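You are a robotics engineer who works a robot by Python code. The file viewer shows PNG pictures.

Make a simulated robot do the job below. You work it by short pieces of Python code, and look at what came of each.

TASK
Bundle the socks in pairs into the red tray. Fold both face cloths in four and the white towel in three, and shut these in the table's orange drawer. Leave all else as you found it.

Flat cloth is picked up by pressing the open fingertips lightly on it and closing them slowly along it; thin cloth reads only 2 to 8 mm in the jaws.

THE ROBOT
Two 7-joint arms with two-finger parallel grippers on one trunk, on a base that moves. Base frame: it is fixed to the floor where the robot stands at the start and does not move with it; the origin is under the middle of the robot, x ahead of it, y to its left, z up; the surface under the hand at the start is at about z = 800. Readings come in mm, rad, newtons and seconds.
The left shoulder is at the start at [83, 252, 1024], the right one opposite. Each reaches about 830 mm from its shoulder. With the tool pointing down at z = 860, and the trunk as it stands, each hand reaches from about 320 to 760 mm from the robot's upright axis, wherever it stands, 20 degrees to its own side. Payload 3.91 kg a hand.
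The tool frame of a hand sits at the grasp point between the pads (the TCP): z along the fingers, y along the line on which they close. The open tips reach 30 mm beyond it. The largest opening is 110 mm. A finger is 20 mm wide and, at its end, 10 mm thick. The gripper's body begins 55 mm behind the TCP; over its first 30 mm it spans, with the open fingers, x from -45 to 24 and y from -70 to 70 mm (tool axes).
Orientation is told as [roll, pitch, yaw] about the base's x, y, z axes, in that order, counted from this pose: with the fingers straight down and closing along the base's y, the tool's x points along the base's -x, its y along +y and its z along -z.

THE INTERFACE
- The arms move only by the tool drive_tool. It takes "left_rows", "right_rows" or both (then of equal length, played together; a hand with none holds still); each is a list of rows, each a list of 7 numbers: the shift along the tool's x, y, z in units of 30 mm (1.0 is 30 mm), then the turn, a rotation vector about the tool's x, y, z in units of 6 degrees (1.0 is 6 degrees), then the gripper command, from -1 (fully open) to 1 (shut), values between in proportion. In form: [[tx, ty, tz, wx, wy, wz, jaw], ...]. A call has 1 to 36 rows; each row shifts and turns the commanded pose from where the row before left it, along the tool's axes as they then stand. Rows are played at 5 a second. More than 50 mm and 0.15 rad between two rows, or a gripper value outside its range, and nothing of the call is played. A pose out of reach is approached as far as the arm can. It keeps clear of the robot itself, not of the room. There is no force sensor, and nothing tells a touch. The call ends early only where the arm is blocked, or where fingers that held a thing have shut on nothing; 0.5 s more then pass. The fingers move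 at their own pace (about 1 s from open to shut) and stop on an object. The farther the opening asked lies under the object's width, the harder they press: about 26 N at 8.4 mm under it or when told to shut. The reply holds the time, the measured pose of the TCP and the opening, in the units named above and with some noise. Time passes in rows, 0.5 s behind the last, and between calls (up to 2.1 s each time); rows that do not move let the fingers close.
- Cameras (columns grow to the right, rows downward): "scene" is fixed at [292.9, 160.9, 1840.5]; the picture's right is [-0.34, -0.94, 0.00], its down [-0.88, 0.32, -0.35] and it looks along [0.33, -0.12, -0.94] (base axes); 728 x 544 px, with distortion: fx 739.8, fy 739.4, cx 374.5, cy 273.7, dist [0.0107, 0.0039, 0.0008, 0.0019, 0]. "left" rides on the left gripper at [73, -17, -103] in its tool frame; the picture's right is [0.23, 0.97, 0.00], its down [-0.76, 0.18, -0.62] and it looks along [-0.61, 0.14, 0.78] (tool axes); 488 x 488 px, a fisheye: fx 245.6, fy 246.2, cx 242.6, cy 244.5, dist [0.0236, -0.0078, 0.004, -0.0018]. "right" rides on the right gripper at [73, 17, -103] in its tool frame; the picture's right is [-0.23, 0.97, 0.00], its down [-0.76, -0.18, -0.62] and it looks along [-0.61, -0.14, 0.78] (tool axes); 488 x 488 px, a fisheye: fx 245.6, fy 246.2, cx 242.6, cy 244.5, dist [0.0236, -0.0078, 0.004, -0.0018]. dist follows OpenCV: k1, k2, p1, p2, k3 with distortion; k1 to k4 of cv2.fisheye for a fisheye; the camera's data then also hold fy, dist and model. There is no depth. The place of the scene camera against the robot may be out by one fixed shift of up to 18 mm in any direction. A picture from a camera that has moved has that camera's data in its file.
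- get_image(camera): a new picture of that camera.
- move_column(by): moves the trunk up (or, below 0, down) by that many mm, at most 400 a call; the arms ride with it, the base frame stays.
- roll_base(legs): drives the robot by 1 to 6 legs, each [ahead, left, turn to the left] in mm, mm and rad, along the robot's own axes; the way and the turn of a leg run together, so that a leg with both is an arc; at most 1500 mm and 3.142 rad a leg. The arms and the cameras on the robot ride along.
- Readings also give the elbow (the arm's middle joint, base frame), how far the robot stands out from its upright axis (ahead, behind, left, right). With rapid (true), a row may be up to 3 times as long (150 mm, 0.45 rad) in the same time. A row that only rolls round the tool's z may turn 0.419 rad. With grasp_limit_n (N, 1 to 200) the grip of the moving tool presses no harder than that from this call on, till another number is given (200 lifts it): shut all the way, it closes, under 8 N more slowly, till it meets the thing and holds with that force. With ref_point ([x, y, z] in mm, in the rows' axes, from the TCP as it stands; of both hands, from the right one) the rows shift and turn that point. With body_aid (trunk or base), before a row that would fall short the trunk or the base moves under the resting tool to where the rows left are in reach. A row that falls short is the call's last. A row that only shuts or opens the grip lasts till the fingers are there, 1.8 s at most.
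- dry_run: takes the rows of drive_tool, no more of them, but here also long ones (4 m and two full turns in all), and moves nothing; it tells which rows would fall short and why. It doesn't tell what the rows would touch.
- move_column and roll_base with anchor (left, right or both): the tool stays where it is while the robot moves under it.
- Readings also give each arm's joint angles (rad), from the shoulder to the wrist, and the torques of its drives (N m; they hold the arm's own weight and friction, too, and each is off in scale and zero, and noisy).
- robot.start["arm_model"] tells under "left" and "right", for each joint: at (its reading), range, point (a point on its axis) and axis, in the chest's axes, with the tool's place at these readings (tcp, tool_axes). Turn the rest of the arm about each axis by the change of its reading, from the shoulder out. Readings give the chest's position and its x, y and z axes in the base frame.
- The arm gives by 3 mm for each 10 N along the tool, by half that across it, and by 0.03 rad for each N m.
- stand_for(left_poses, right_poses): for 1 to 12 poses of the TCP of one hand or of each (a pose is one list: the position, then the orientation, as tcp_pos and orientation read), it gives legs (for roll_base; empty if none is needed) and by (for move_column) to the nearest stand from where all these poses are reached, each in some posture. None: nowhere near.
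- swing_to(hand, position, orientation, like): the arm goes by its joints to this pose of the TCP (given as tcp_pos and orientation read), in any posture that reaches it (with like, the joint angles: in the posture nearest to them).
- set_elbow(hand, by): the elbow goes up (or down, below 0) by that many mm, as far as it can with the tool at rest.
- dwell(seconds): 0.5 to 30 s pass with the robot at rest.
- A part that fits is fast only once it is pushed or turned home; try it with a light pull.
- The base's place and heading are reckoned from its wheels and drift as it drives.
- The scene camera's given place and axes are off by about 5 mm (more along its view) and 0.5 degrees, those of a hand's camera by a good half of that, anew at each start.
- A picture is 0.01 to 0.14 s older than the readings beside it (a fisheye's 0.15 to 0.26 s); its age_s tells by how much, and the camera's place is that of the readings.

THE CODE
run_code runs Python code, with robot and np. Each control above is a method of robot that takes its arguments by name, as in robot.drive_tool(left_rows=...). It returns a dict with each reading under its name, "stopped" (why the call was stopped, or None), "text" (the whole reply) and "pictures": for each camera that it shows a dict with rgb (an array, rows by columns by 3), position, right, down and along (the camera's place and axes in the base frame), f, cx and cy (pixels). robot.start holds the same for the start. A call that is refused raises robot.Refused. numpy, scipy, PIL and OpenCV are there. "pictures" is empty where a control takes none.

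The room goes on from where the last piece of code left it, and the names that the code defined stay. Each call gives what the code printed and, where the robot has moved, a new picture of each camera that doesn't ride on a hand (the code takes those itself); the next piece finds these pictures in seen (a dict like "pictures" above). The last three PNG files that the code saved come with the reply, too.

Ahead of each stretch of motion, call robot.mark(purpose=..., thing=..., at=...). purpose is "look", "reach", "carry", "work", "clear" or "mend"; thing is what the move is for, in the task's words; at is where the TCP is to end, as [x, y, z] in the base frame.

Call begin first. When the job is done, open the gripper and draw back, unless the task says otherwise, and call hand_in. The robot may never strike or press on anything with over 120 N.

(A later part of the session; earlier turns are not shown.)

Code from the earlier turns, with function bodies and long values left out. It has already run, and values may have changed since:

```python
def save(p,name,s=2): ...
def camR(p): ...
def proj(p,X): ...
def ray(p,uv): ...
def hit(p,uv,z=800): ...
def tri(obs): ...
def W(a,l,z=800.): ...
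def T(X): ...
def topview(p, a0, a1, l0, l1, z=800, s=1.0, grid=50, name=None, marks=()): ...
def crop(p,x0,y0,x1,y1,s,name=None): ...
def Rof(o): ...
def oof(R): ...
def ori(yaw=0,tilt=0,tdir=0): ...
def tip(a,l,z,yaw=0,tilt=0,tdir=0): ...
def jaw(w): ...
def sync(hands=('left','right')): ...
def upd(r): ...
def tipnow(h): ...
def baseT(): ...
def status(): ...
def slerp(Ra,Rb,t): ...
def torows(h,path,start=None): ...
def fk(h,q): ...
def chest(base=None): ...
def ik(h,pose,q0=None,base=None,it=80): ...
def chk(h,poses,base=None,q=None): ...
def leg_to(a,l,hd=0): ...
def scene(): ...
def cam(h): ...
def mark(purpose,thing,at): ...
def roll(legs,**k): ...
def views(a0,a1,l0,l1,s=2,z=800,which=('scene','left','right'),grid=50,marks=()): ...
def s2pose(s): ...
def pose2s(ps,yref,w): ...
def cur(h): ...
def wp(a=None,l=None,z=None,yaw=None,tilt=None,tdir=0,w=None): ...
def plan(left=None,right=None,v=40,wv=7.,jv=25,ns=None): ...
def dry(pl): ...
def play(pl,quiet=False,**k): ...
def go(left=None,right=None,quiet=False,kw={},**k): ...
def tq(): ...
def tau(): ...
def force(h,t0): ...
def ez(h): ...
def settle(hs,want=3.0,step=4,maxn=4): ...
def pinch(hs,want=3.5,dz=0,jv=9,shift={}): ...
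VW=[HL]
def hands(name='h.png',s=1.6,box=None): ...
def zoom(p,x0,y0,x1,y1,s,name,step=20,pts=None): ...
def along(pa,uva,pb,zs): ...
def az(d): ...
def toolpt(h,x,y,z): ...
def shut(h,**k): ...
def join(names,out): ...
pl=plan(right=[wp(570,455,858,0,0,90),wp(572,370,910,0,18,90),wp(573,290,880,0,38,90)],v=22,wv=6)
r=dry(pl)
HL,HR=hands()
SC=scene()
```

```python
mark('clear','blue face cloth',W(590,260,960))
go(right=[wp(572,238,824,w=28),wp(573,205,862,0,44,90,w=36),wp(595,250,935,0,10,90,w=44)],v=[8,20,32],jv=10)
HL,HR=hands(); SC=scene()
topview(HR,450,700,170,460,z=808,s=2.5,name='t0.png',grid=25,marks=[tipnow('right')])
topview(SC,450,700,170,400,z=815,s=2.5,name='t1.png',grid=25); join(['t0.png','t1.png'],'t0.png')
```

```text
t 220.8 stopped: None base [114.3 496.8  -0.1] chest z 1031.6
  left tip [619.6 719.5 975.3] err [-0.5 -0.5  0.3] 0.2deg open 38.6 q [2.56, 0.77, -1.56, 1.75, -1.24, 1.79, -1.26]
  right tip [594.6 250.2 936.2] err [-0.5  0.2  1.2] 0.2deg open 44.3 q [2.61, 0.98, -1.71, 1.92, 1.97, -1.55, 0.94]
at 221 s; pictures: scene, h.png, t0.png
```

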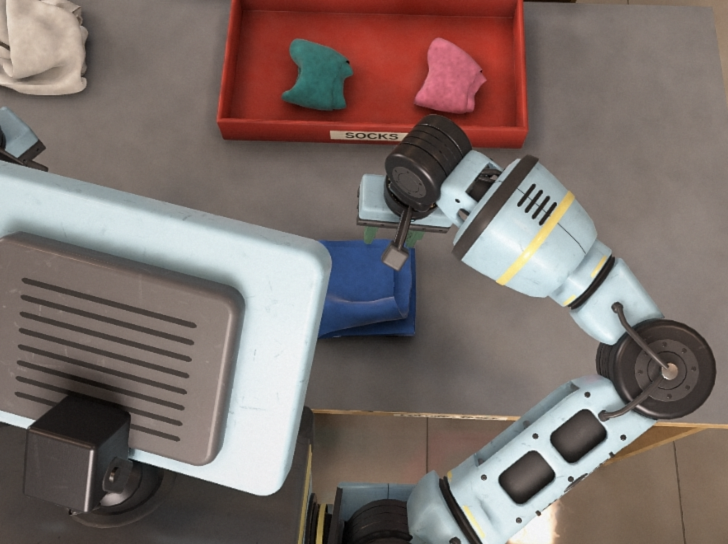

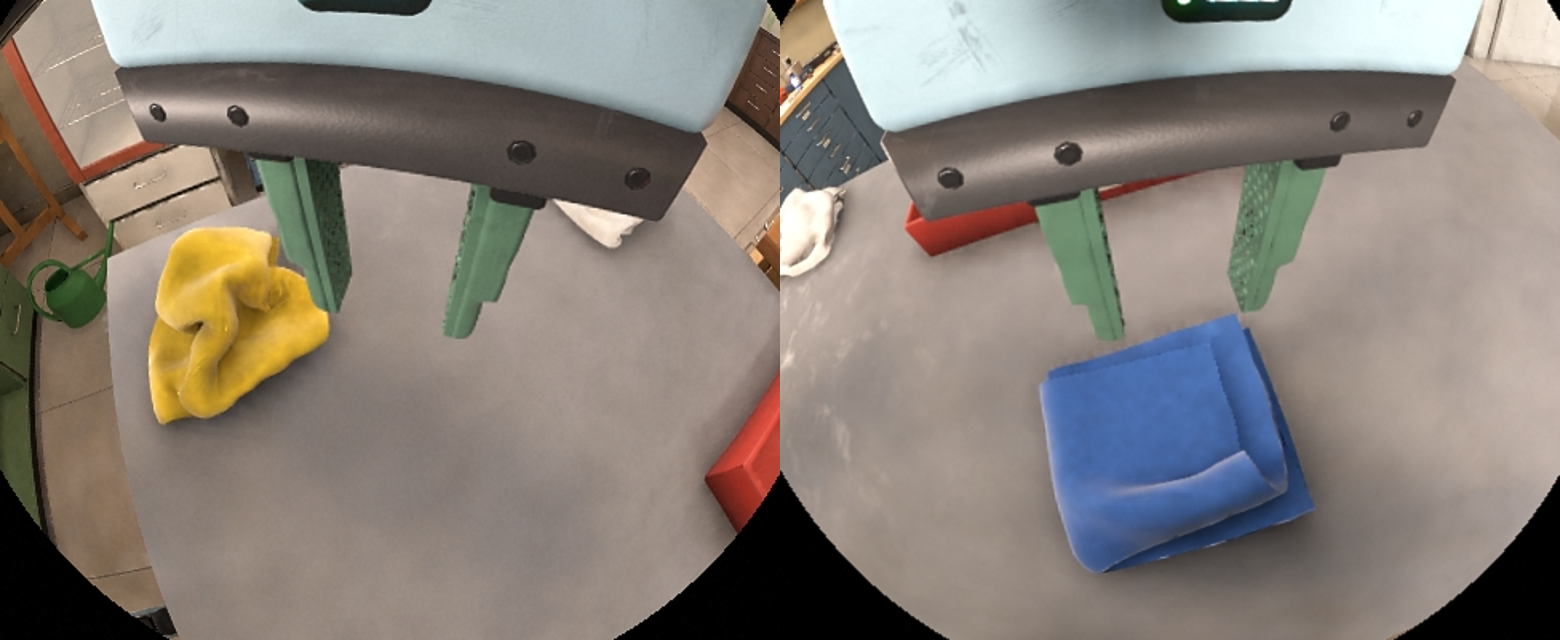

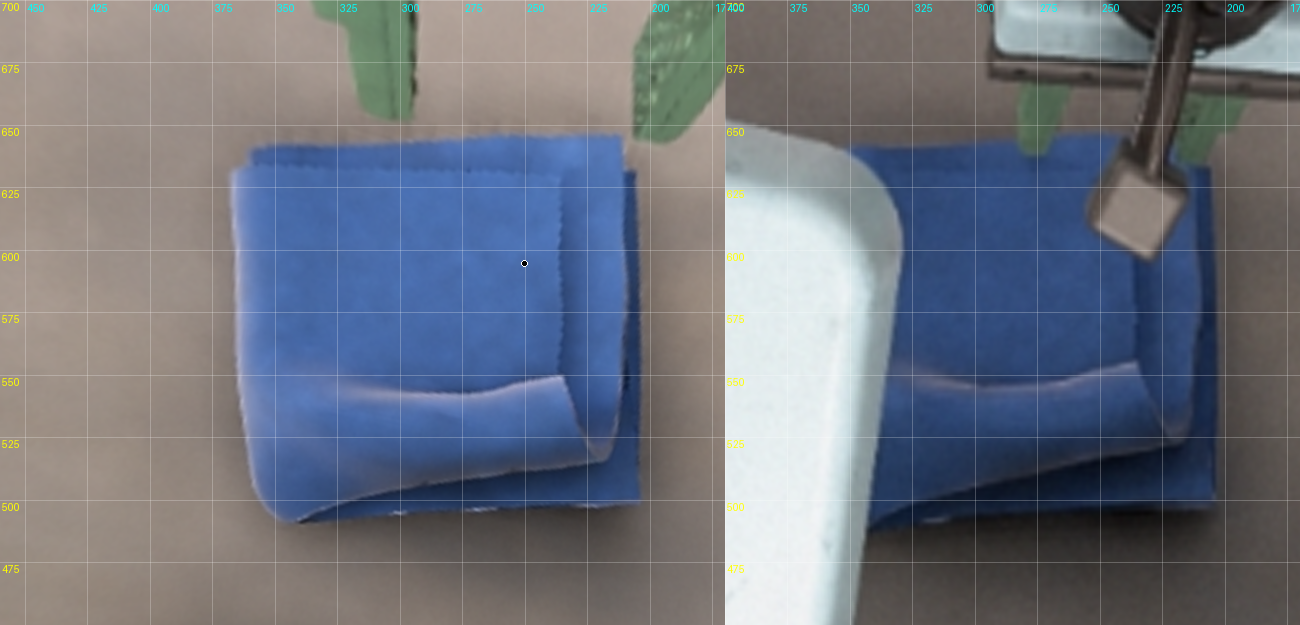

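```python
mark('work','smooth the blue face cloth',W(515,255,842))
go(right=[wp(585,256,850,0,0,w=30),wp(566,256,818),wp(535,256,817),wp(508,256,815),wp(503,256,835),wp(560,300,935,20,10,90,w=44)],v=[28,15,10,10,12,32])
HL,HR=hands(); SC=scene()
topview(HR,450,700,170,460,z=808,s=2.5,name='t0.png',grid=25,marks=[tipnow('right')])
topview(SC,450,700,170,400,z=815,s=2.5,name='t1.png',grid=25); join(['t0.png','t1.png'],'t0.png')
```

```text
t 224.7 stopped: None base [114.4 496.8  -0.1] chest z 1031.3
  left tip [619.7 719.7 975.3] err [-0.3 -0.3  0.3] 0.2deg open 38.6 q [2.56, 0.77, -1.56, 1.75, -1.24, 1.79, -1.26]
  right tip [560.5 300.2 935.9] err [0.5 0.2 0.9] 0.3deg open 43.7 q [2.62, 0.92, -1.69, 2.05, 2.0, -1.5, 0.78]
at 225 s; pictures: scene, h.png, t0.png
```

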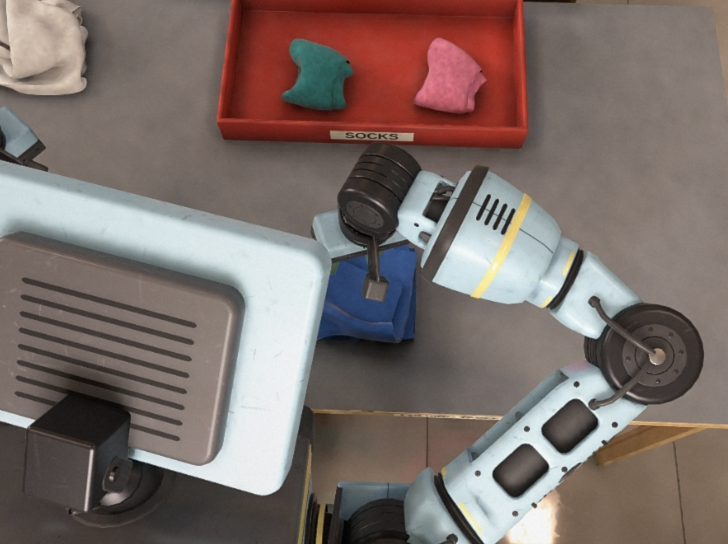

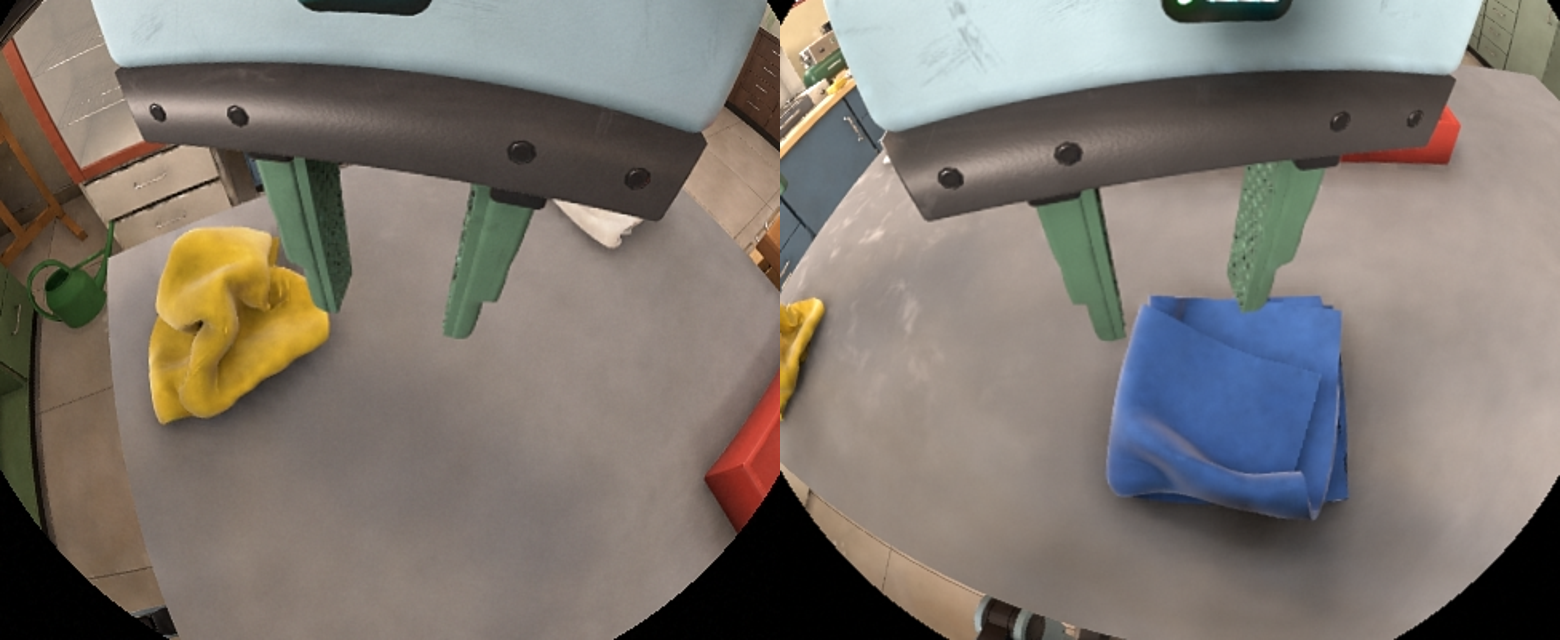

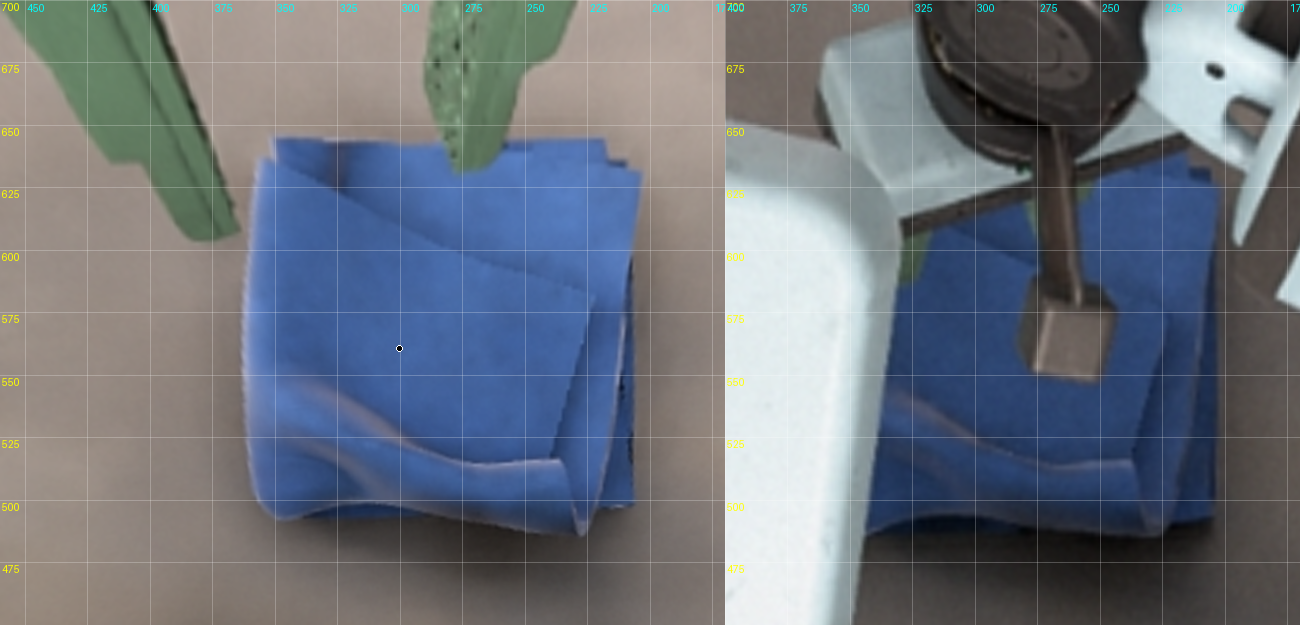

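```python
pl=plan(left=[wp(660,860,945,30,5,200,w=44),wp(640,945,880,20,15,200,w=44)],v=[38,28])
r=dry(pl)
if 'every row' in r['text']:
    mark('reach','corner of the yellow face cloth',W(590,932,830))
    play(pl)
HL=cam('left'); VW.append(HL)
crop(HL,60,0,430,260,3.5).rotate(180).save('t1.png')
topview(HL,420,680,760,1020,z=804,s=4,name='t0.png',grid=25,marks=[tipnow('left')]);
```

```text
dry 8 rows: every row is in reach
t 226.7 stopped: None base [114.4 496.8   0. ] chest z 1032.1
  left tip [639.9 945.7 879.7] err [-0.1  0.6 -0.3] 0.3deg open 44.8 q [2.35, 1.03, -1.62, 1.3, -1.35, 1.9, -2.49]
  right tip [560.2 300.2 935.7] err [0.2 0.1 0.7] 0.1deg open 43.7 q [2.62, 0.92, -1.69, 2.05, 2.0, -1.5, 0.78]
at 227 s; pictures: scene, t1.png, t0.png
```

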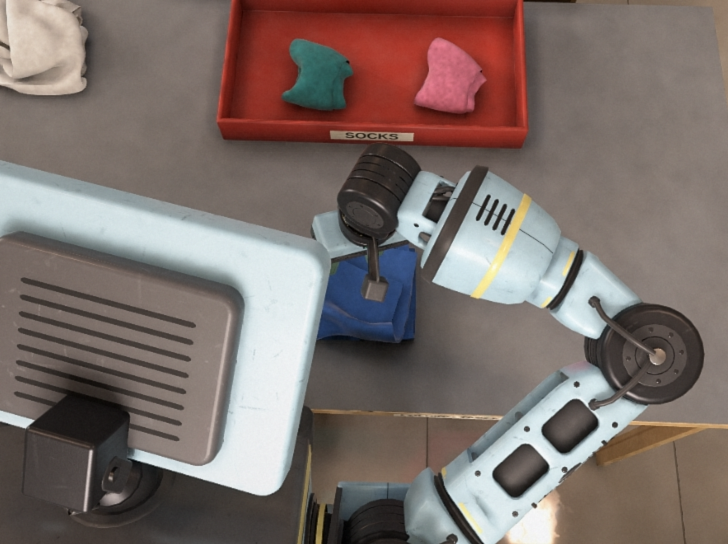

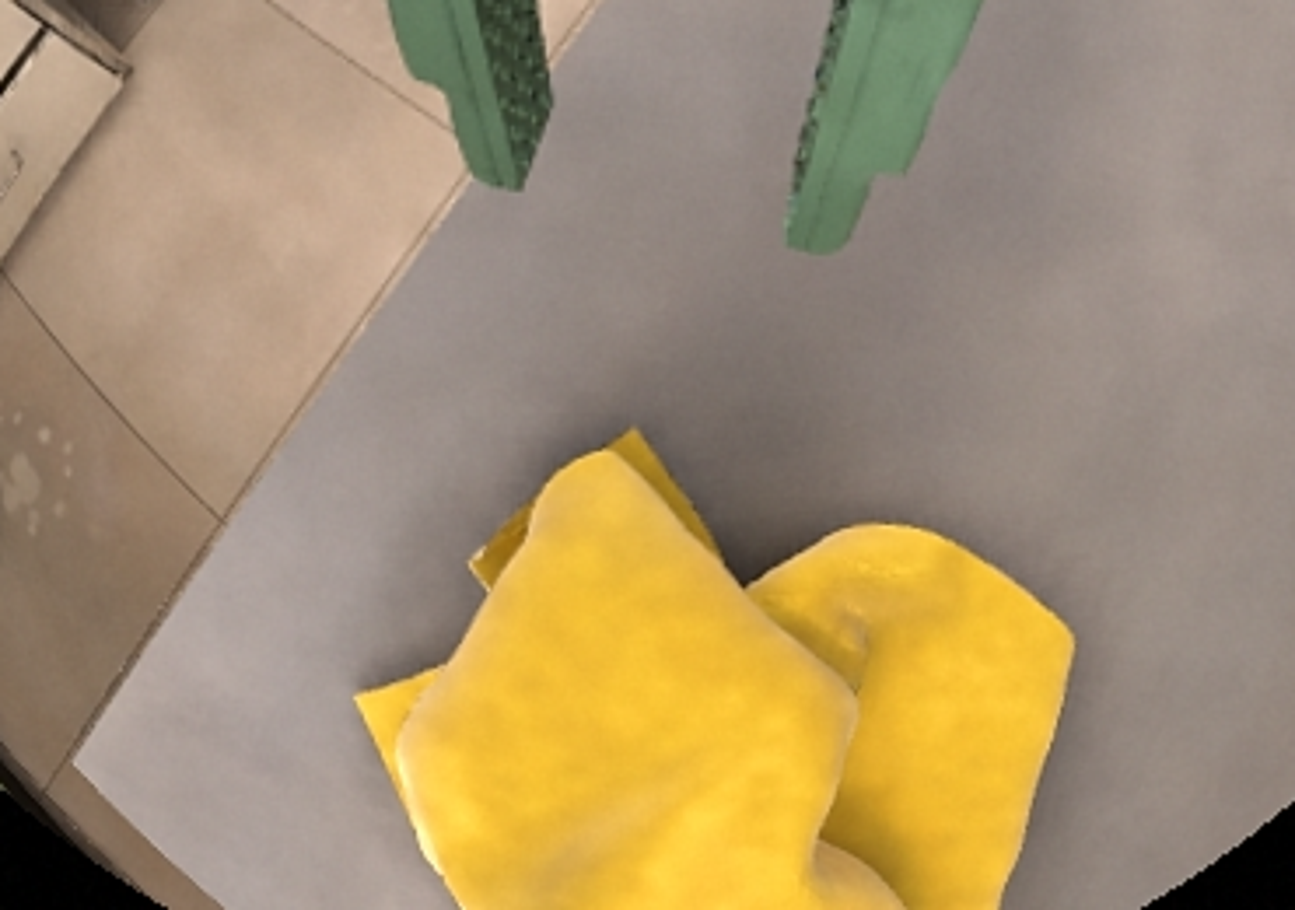

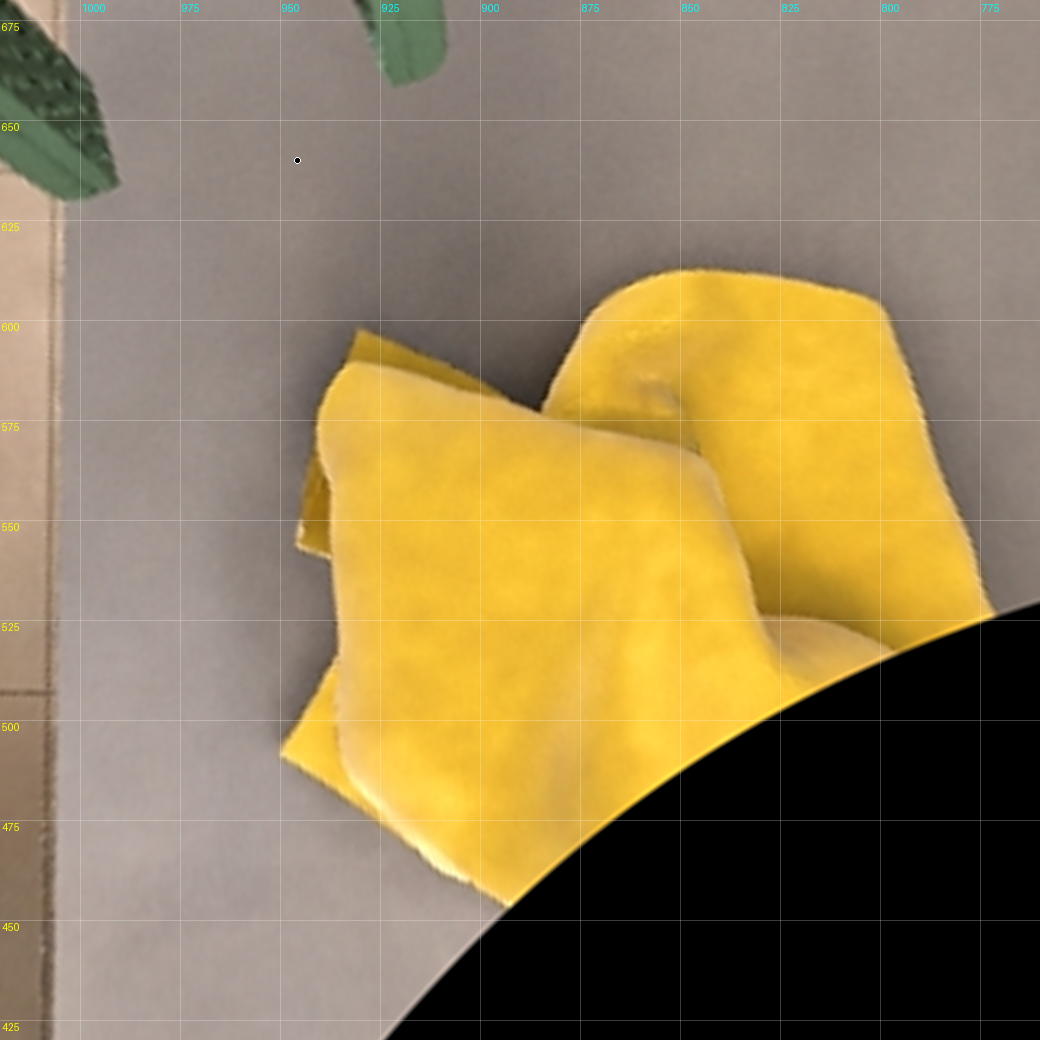

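```python
pl=plan(left=[wp(530,972,885,85,22,-95,w=38),wp(489,958,835,104,30,-76,w=38),wp(496,933,805,104,30,-76)],v=[32,22,12],wv=8)
r=dry(pl)
if 'every row' in r['text']:
    mark('reach','corner of the yellow face cloth',pl['left']['path'][-1][0])
    play(pl,quiet=True); settle(['left'],want=2.5,step=3); status()
HL=cam('left')
crop(HL,110,90,380,300,4).rotate(180).save('t1.png')
```

```text
dry 16 rows: every row is in reach
contact {'left': (np.float64(808.8), np.float64(3.8))}
t 230.2 stopped: None base [114.3 497.    0. ] chest z 1031.5
  left tip [494.9 936.4 808.8] err [-1.3  3.3  3.8] 0.5deg open 38.6 q [2.29, 1.77, -1.73, 1.99, -1.14, 1.31, -1.17]
  right tip [559.3 300.7 935.8] err [-0.7  0.7  0.8] 0.2deg open 43.7 q [2.62, 0.92, -1.69, 2.05, 2.0, -1.5, 0.78]
at 230 s; pictures: scene, t1.png
```

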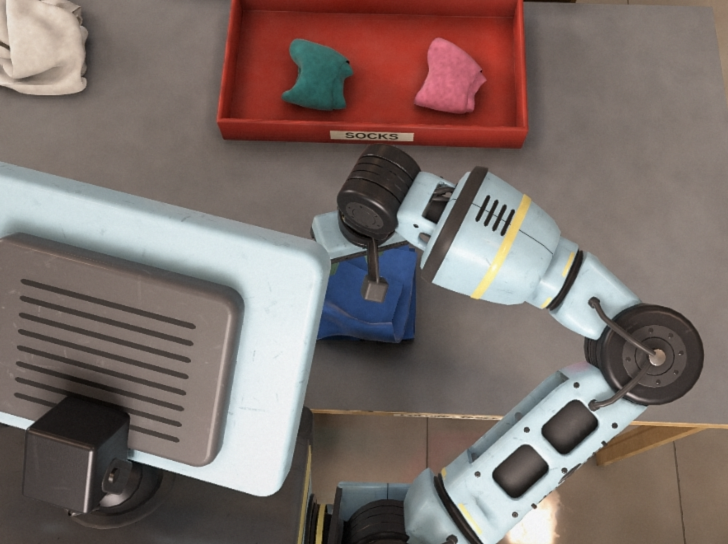

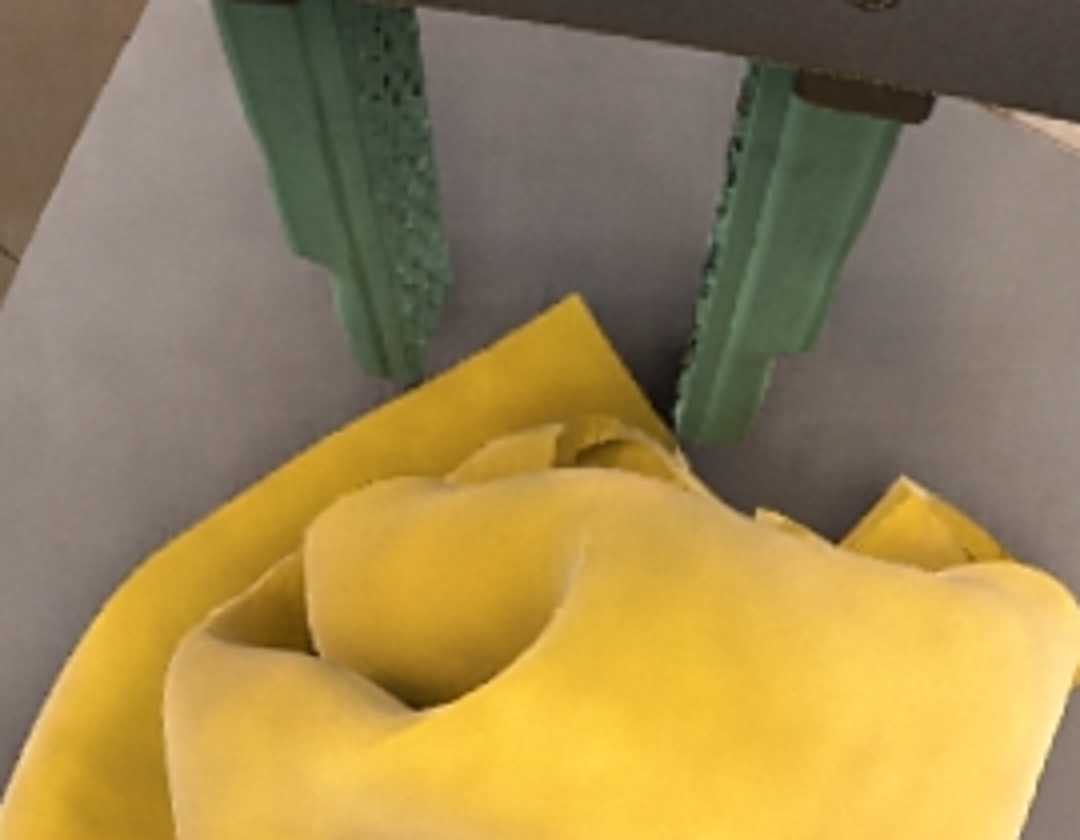

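```python
pinch(['left'],want=2,jv=8,shift={'left':(2,-4)})
HL=cam('left')
crop(HL,110,90,380,300,3).rotate(180).save('t1.png')
```

```text
t 236.6 stopped: None base [114.4 496.8   0. ] chest z 1031.3
  left tip [497.7 930.6 808.7] err [-0.3  1.5  2. ] 0.3deg open 3.0 q [2.28, 1.75, -1.72, 2.0, -1.14, 1.3, -1.16]
  right tip [559.5 300.2 935.7] err [-0.5  0.2  0.7] 0.1deg open 43.7 q [2.62, 0.92, -1.69, 2.05, 2.0, -1.5, 0.78]
at 237 s; pictures: scene, t1.png
```

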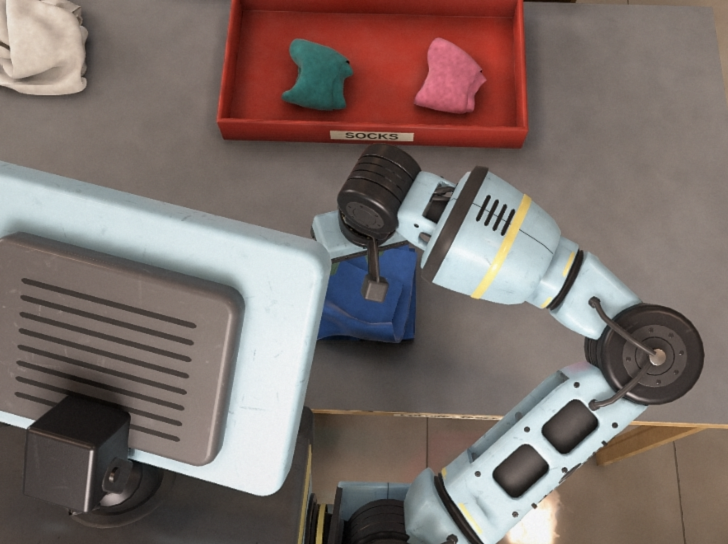

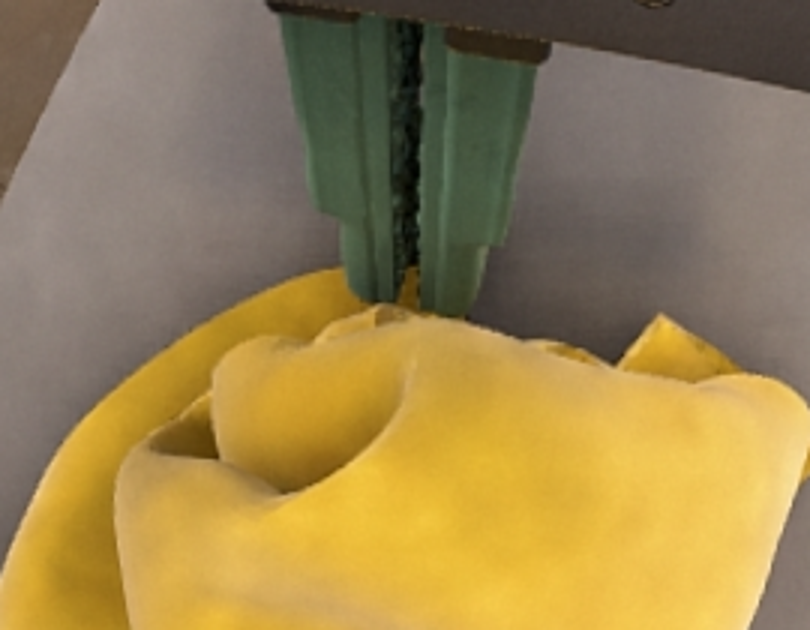

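```python
mark('carry','yellow face cloth, hang it by a corner',W(660,690,1208))
go(left=[wp(499,935,835),wp(515,925,920,106,24,-70)],right=[wp(568,305,938,26,14,90),wp(600,340,955,55,35,90)],v=[12,22])
HL,HR=hands()
```

```text
t 238.7 stopped: None base [114.4 496.8   0. ] chest z 1031.5
  left tip [514.8 925.2 920.8] err [-0.3  0.3  0.8] 0.4deg open 3.0 q [2.37, 1.65, -1.44, 1.99, -1.13, 1.59, -0.89]
  right tip [600.3 340.5 955.2] err [0.4 0.5 0.2] 0.3deg open 43.7 q [2.41, 0.98, -1.51, 1.91, 2.13, -1.26, -0.02]
at 239 s; pictures: scene, h.png
```

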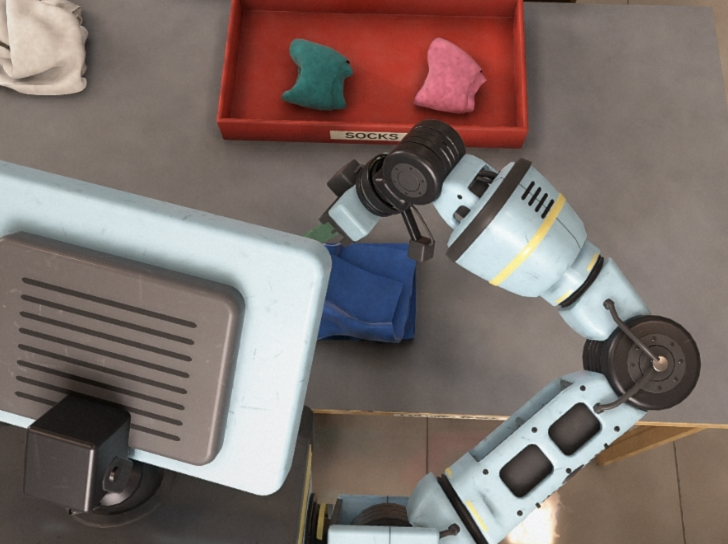

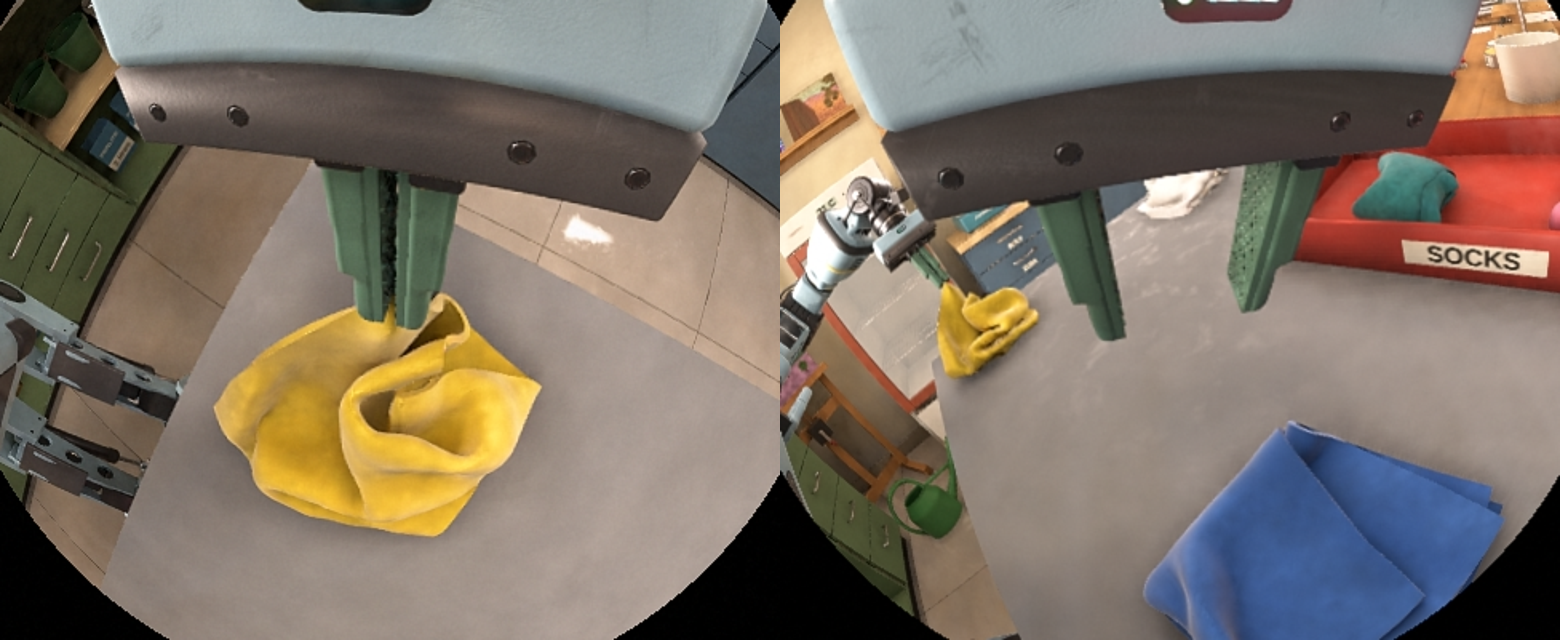

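```python
pl=plan(left=[wp(580,860,1100,112,18,-50),wp(645,735,1222,120,14,-20),wp(660,680,1185,125,10,-10)],
        right=[wp(625,370,960,78,58,90),wp(640,390,960,90,70,90),wp(640,395,958,90,72,90,w=50)],v=[30,28,14])
r=dry(pl)
if 'every row' in r['text']: play(pl)
HL,HR=hands()
```

```text
dry 19 rows: every row is in reach
t 243.5 stopped: None base [114.4 496.8   0. ] chest z 1031.6
  left tip [ 659.6  680.1 1184.3] err [-0.5  0.2 -0.7] 0.3deg open 2.7 q [2.89, 0.43, -1.55, 1.13, -1.18, 1.98, -0.16]
  right tip [639.7 394.7 958.4] err [-0.3 -0.3  0.5] 0.2deg open 49.7 q [1.92, 0.96, -1.22, 1.8, 2.46, -0.9, -1.05]
at 244 s; pictures: scene, h.png
```

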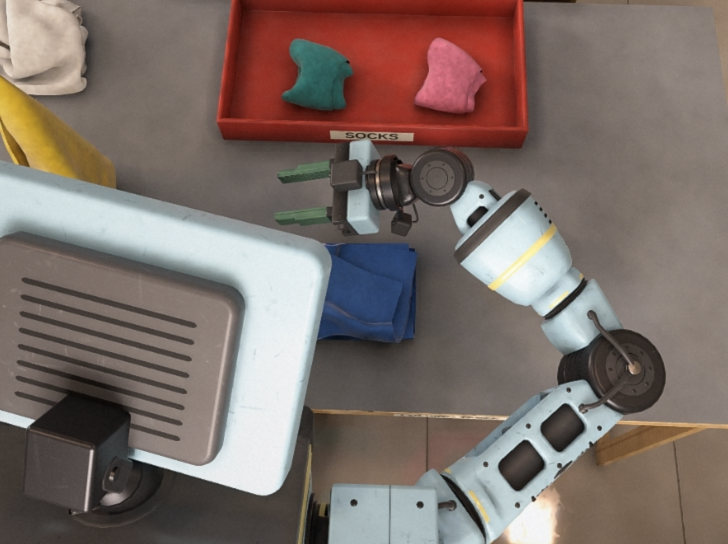

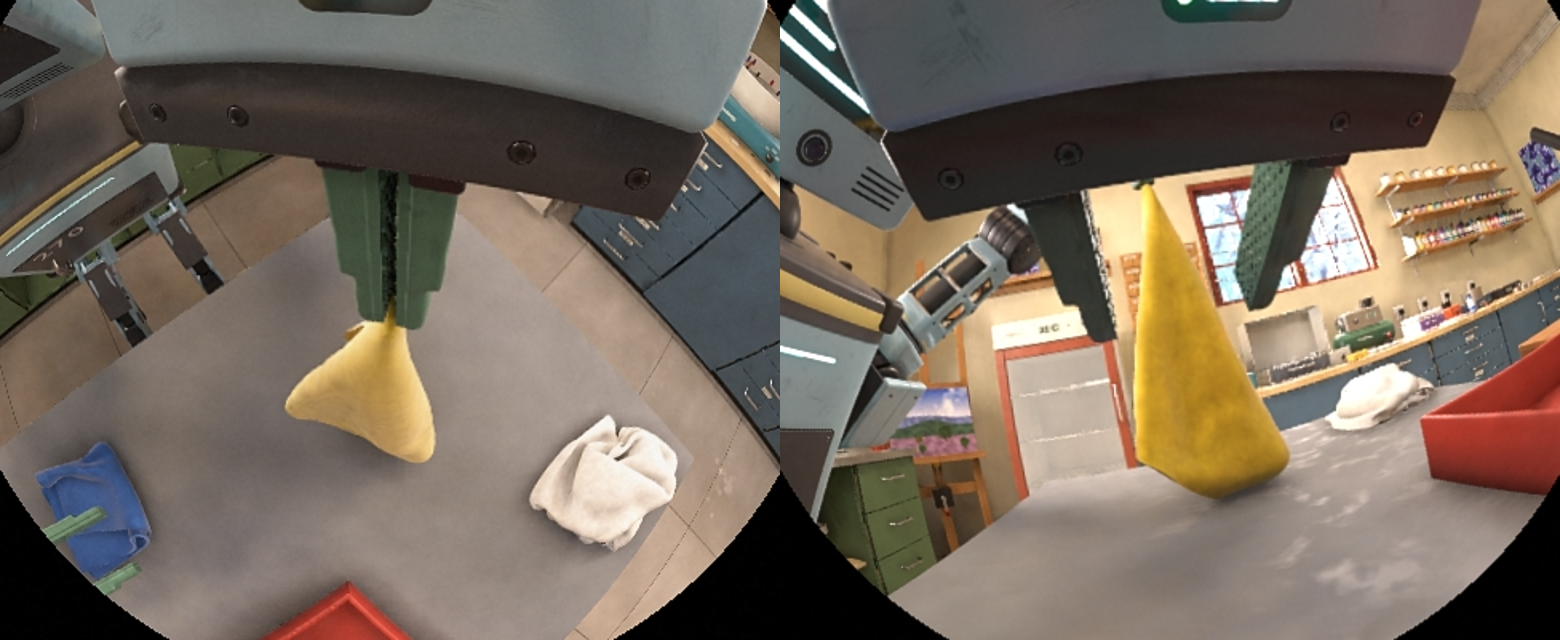

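```python
HL=cam('left');HR=cam('right');SC=scene()
zoom(HL,200,95,320,215,6,'t0.png',step=10); zoom(HR,160,75,290,295,4,'t1.png',step=20); join(['t0.png','t1.png'],'t0.png')
for uv in [(272,190),(310,146),(262,128),(222,113),(216,140),(263,199)]:
    print(uv,[T(hit(HL,uv,z))[0] for z in (850,900)])
```

```text
(272, 190) [array([571.4, 718.8, 850. ]), array([584. , 709.9, 900. ])]
(310, 146) [array([595. , 605.3, 850. ]), array([605.1, 608.4, 900. ])]
(262, 128) [array([678.4, 654.7, 850. ]), array([679.8, 652.6, 900. ])]
(222, 113) [array([749.6, 691.8, 850. ]), array([743.5, 685.8, 900. ])]
(216, 140) [array([718.9, 735.9, 850. ]), array([716. , 725.3, 900. ])]
(263, 199) [array([568. , 745.1, 850. ]), array([580.9, 733.5, 900. ])]
at 246 s; pictures: t0.png
```

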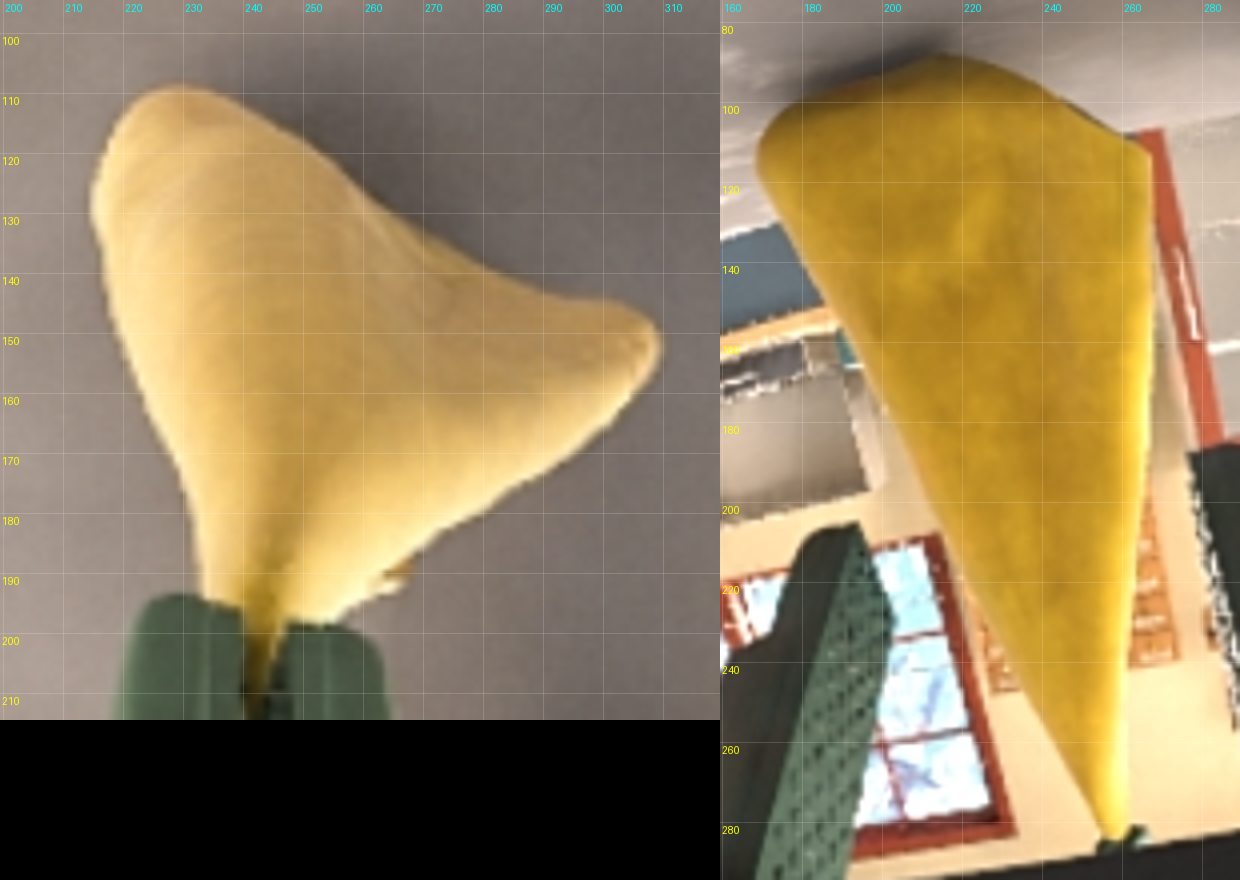

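```python
pl=plan(left=[wp(660,675,1228,165,16,-20),wp(660,675,1228,220,16,-20),wp(660,675,1200,248,14,-20)],v=15,wv=6.5)
r=dry(pl)
if 'every row' in r['text']:
    mark('work','yellow face cloth, present its second corner',pl['left']['path'][-1][0])
    play(pl)
HL,HR=hands()
```

```text
dry 20 rows: every row is in reach
t 251.5 stopped: None base [114.4 496.8   0. ] chest z 1031.2
  left tip [ 660.2  674.9 1199.2] err [ 0.2 -0.1 -0.8] 0.1deg open 2.4 q [2.95, 0.45, -1.59, 1.13, -1.14, 1.91, 1.98]
  right tip [640.  394.7 958.2] err [ 0.  -0.3  0.2] 0.2deg open 49.7 q [1.92, 0.96, -1.22, 1.8, 2.46, -0.9, -1.05]
at 252 s; pictures: scene, h.png
```

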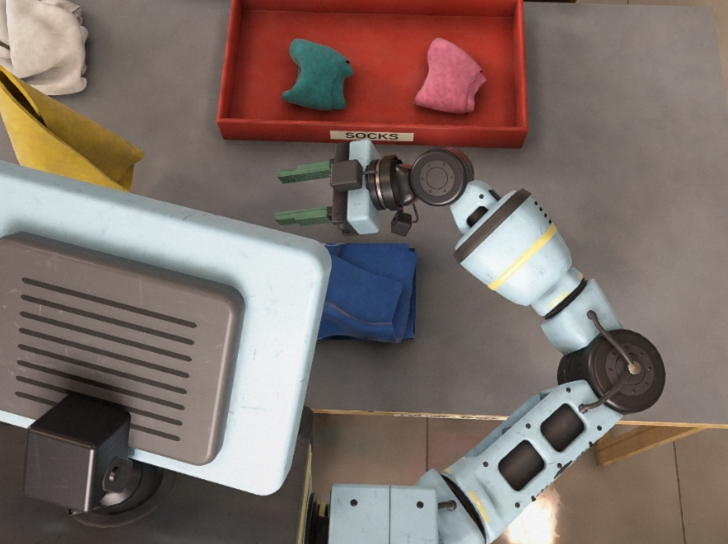

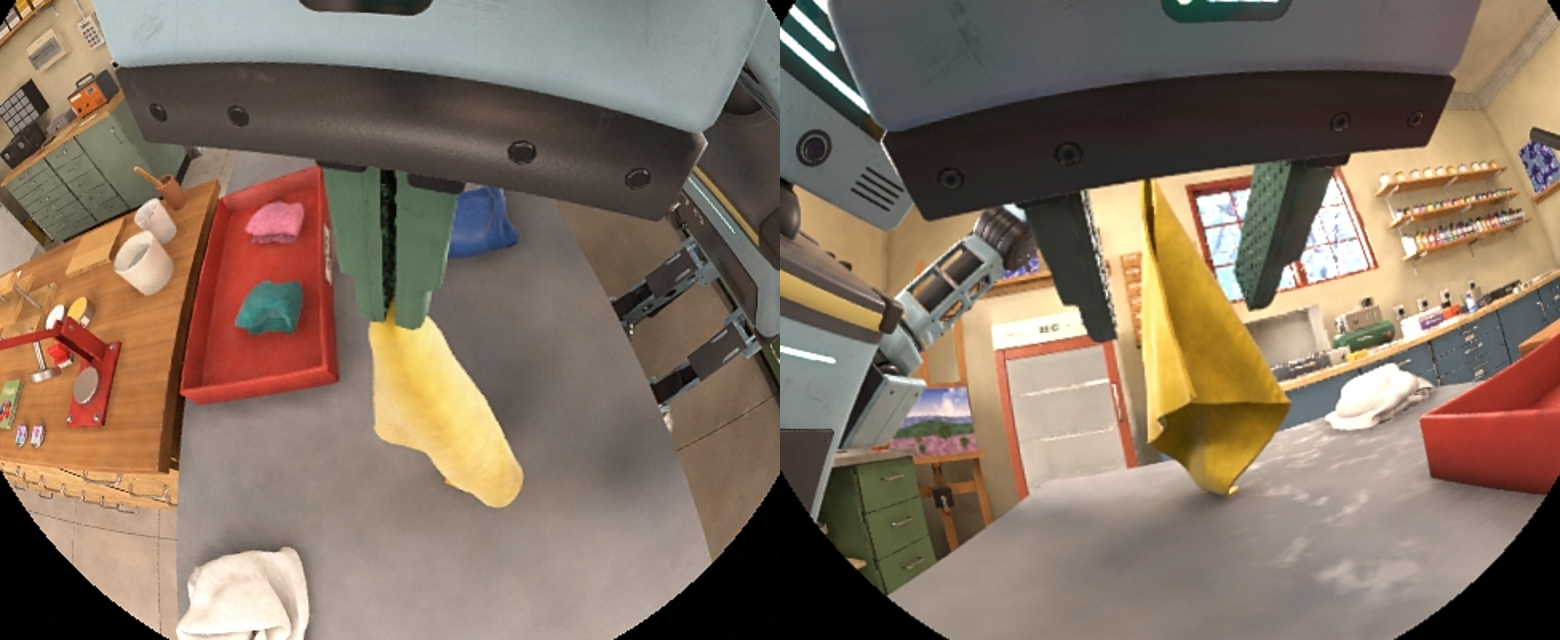

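```python
HL=cam('left');HR=cam('right');SC=scene()
zoom(HR,155,80,275,295,5,'t0.png',step=10); zoom(SC,0,55,160,205,6,'t1.png',step=10)
```

```text
at 254 s; pictures: t0.png, t1.png
```

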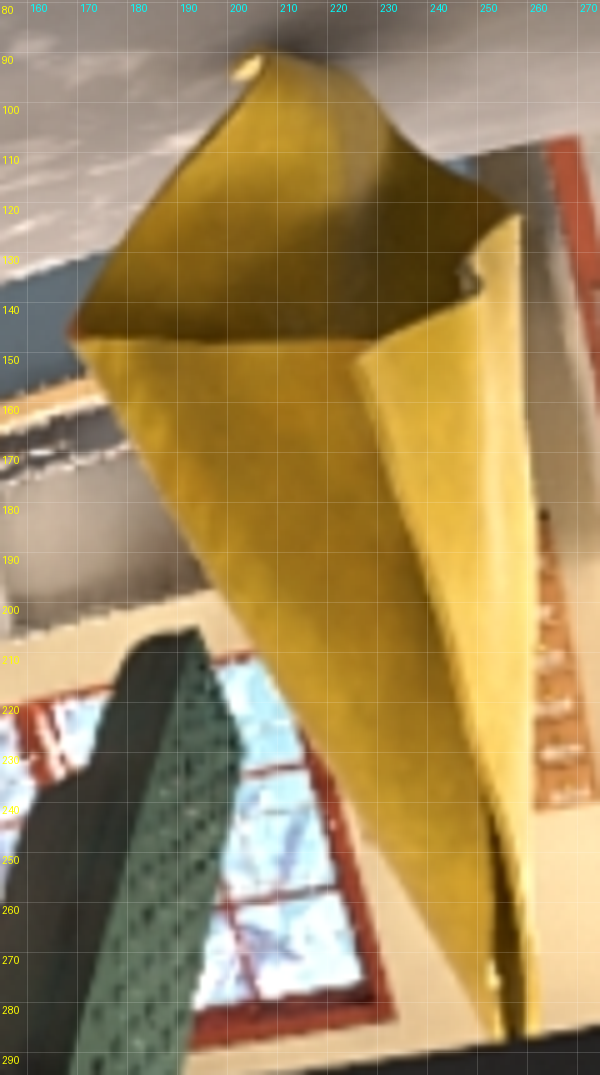

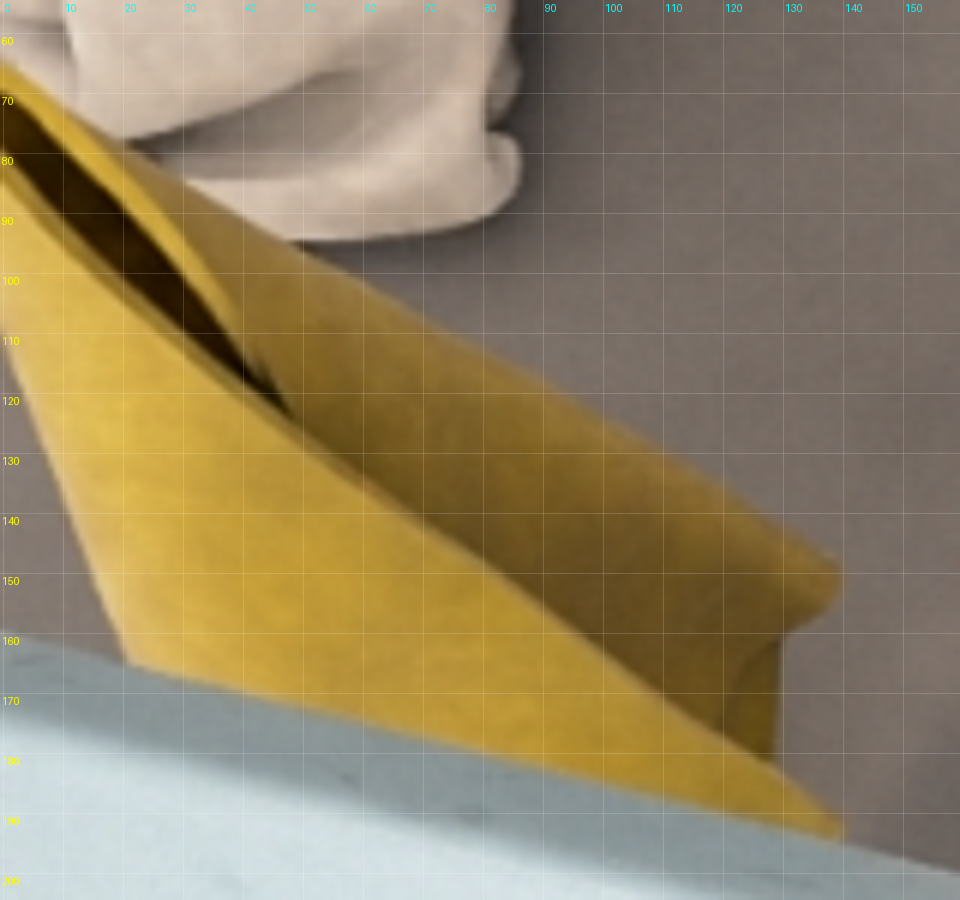

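```python
def onsphere(p,uv,c,r):
    v=ray(p,uv)[0]; o=np.array(p['position'])-c; b=o@v; D=b*b-(o@o-r*r)
    return None if D<0 else [T(np.array(p['position'])+v*t) for t in(-b-np.sqrt(D),-b+np.sqrt(D))]
X,e=tri([(HR,(226,151)),(SC,(141,193))]); print(T(X),e,np.linalg.norm(T(X)-tipnow('left')))
X,e=tri([(HR,(168,146)),(SC,(140,150))]); print(T(X),e,np.linalg.norm(T(X)-tipnow('left')))
for r_ in(290,295,300): print(onsphere(HR,(226,151),W(*tipnow('left')),r_),onsphere(HR,(250,138),W(*tipnow('left')),r_+5),onsphere(HR,(258,123),W(*tipnow('left')),r_+35))
print(T(tri([(HR,(240,195)),(SC,(85,152))])[0]),tri([(HR,(240,195)),(SC,(85,152))])[1])
```

```text
[665.3 594.1 912.3] [2.4, 2.4] 298.0827187364244
[753.5 617.6 879.6] [3.4, 3.4] 337.87855628820944
[array([674.4, 647. , 910.9]), array([677.8, 672.5, 909.7])] None None
[array([668.9, 604.7, 912.8]), array([683.3, 714.8, 907.8])] None [array([616. , 579.5, 886.4]), array([614.1, 687.1, 872.6])]
[array([666. , 582.6, 913.8]), array([686.2, 736.9, 906.8])] [array([631.6, 616.5, 901.2]), array([633.5, 689.6, 895.7])] [array([616.5, 554.7, 889.6]), array([613.7, 711.8, 869.5])]
[674.3 647.4 989.4] [6.5, 6.5]
at 254 s; pictures: none, as the robot has not moved
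```

```python
c=np.array([666,594.]); p=c-42*az(108)
pl=plan(right=[wp(685,490,938,102,73,102,w=50),wp(p[0],p[1],922,108,74,108,w=46)],v=[30,20])
r=dry(pl); HR1=HR
if 'every row' in r['text']:
    mark('reach','second corner of the yellow face cloth',W(666,594,918))
    play(pl)
HL=cam('left');HR=cam('right');SC=scene()
zoom(SC,40,110,240,230,4,'t0.png',step=10); zoom(HR,150,90,340,290,4.5,'t1.png',step=10)
```

```text
dry 8 rows: every row is in reach
t 256.1 stopped: None base [114.4 496.8   0. ] chest z 1031.6
  left tip [ 660.1  674.9 1200.1] err [ 0.1 -0.1  0.1] 0.1deg open 2.4 q [2.95, 0.45, -1.59, 1.13, -1.14, 1.91, 1.98]
  right tip [679.  555.1 922.4] err [0.  1.1 0.4] 0.1deg open 46.7 q [1.93, 0.37, -1.25, 1.23, 2.47, -1.14, -1.29]
at 256 s; pictures: scene, t0.png, t1.png
```

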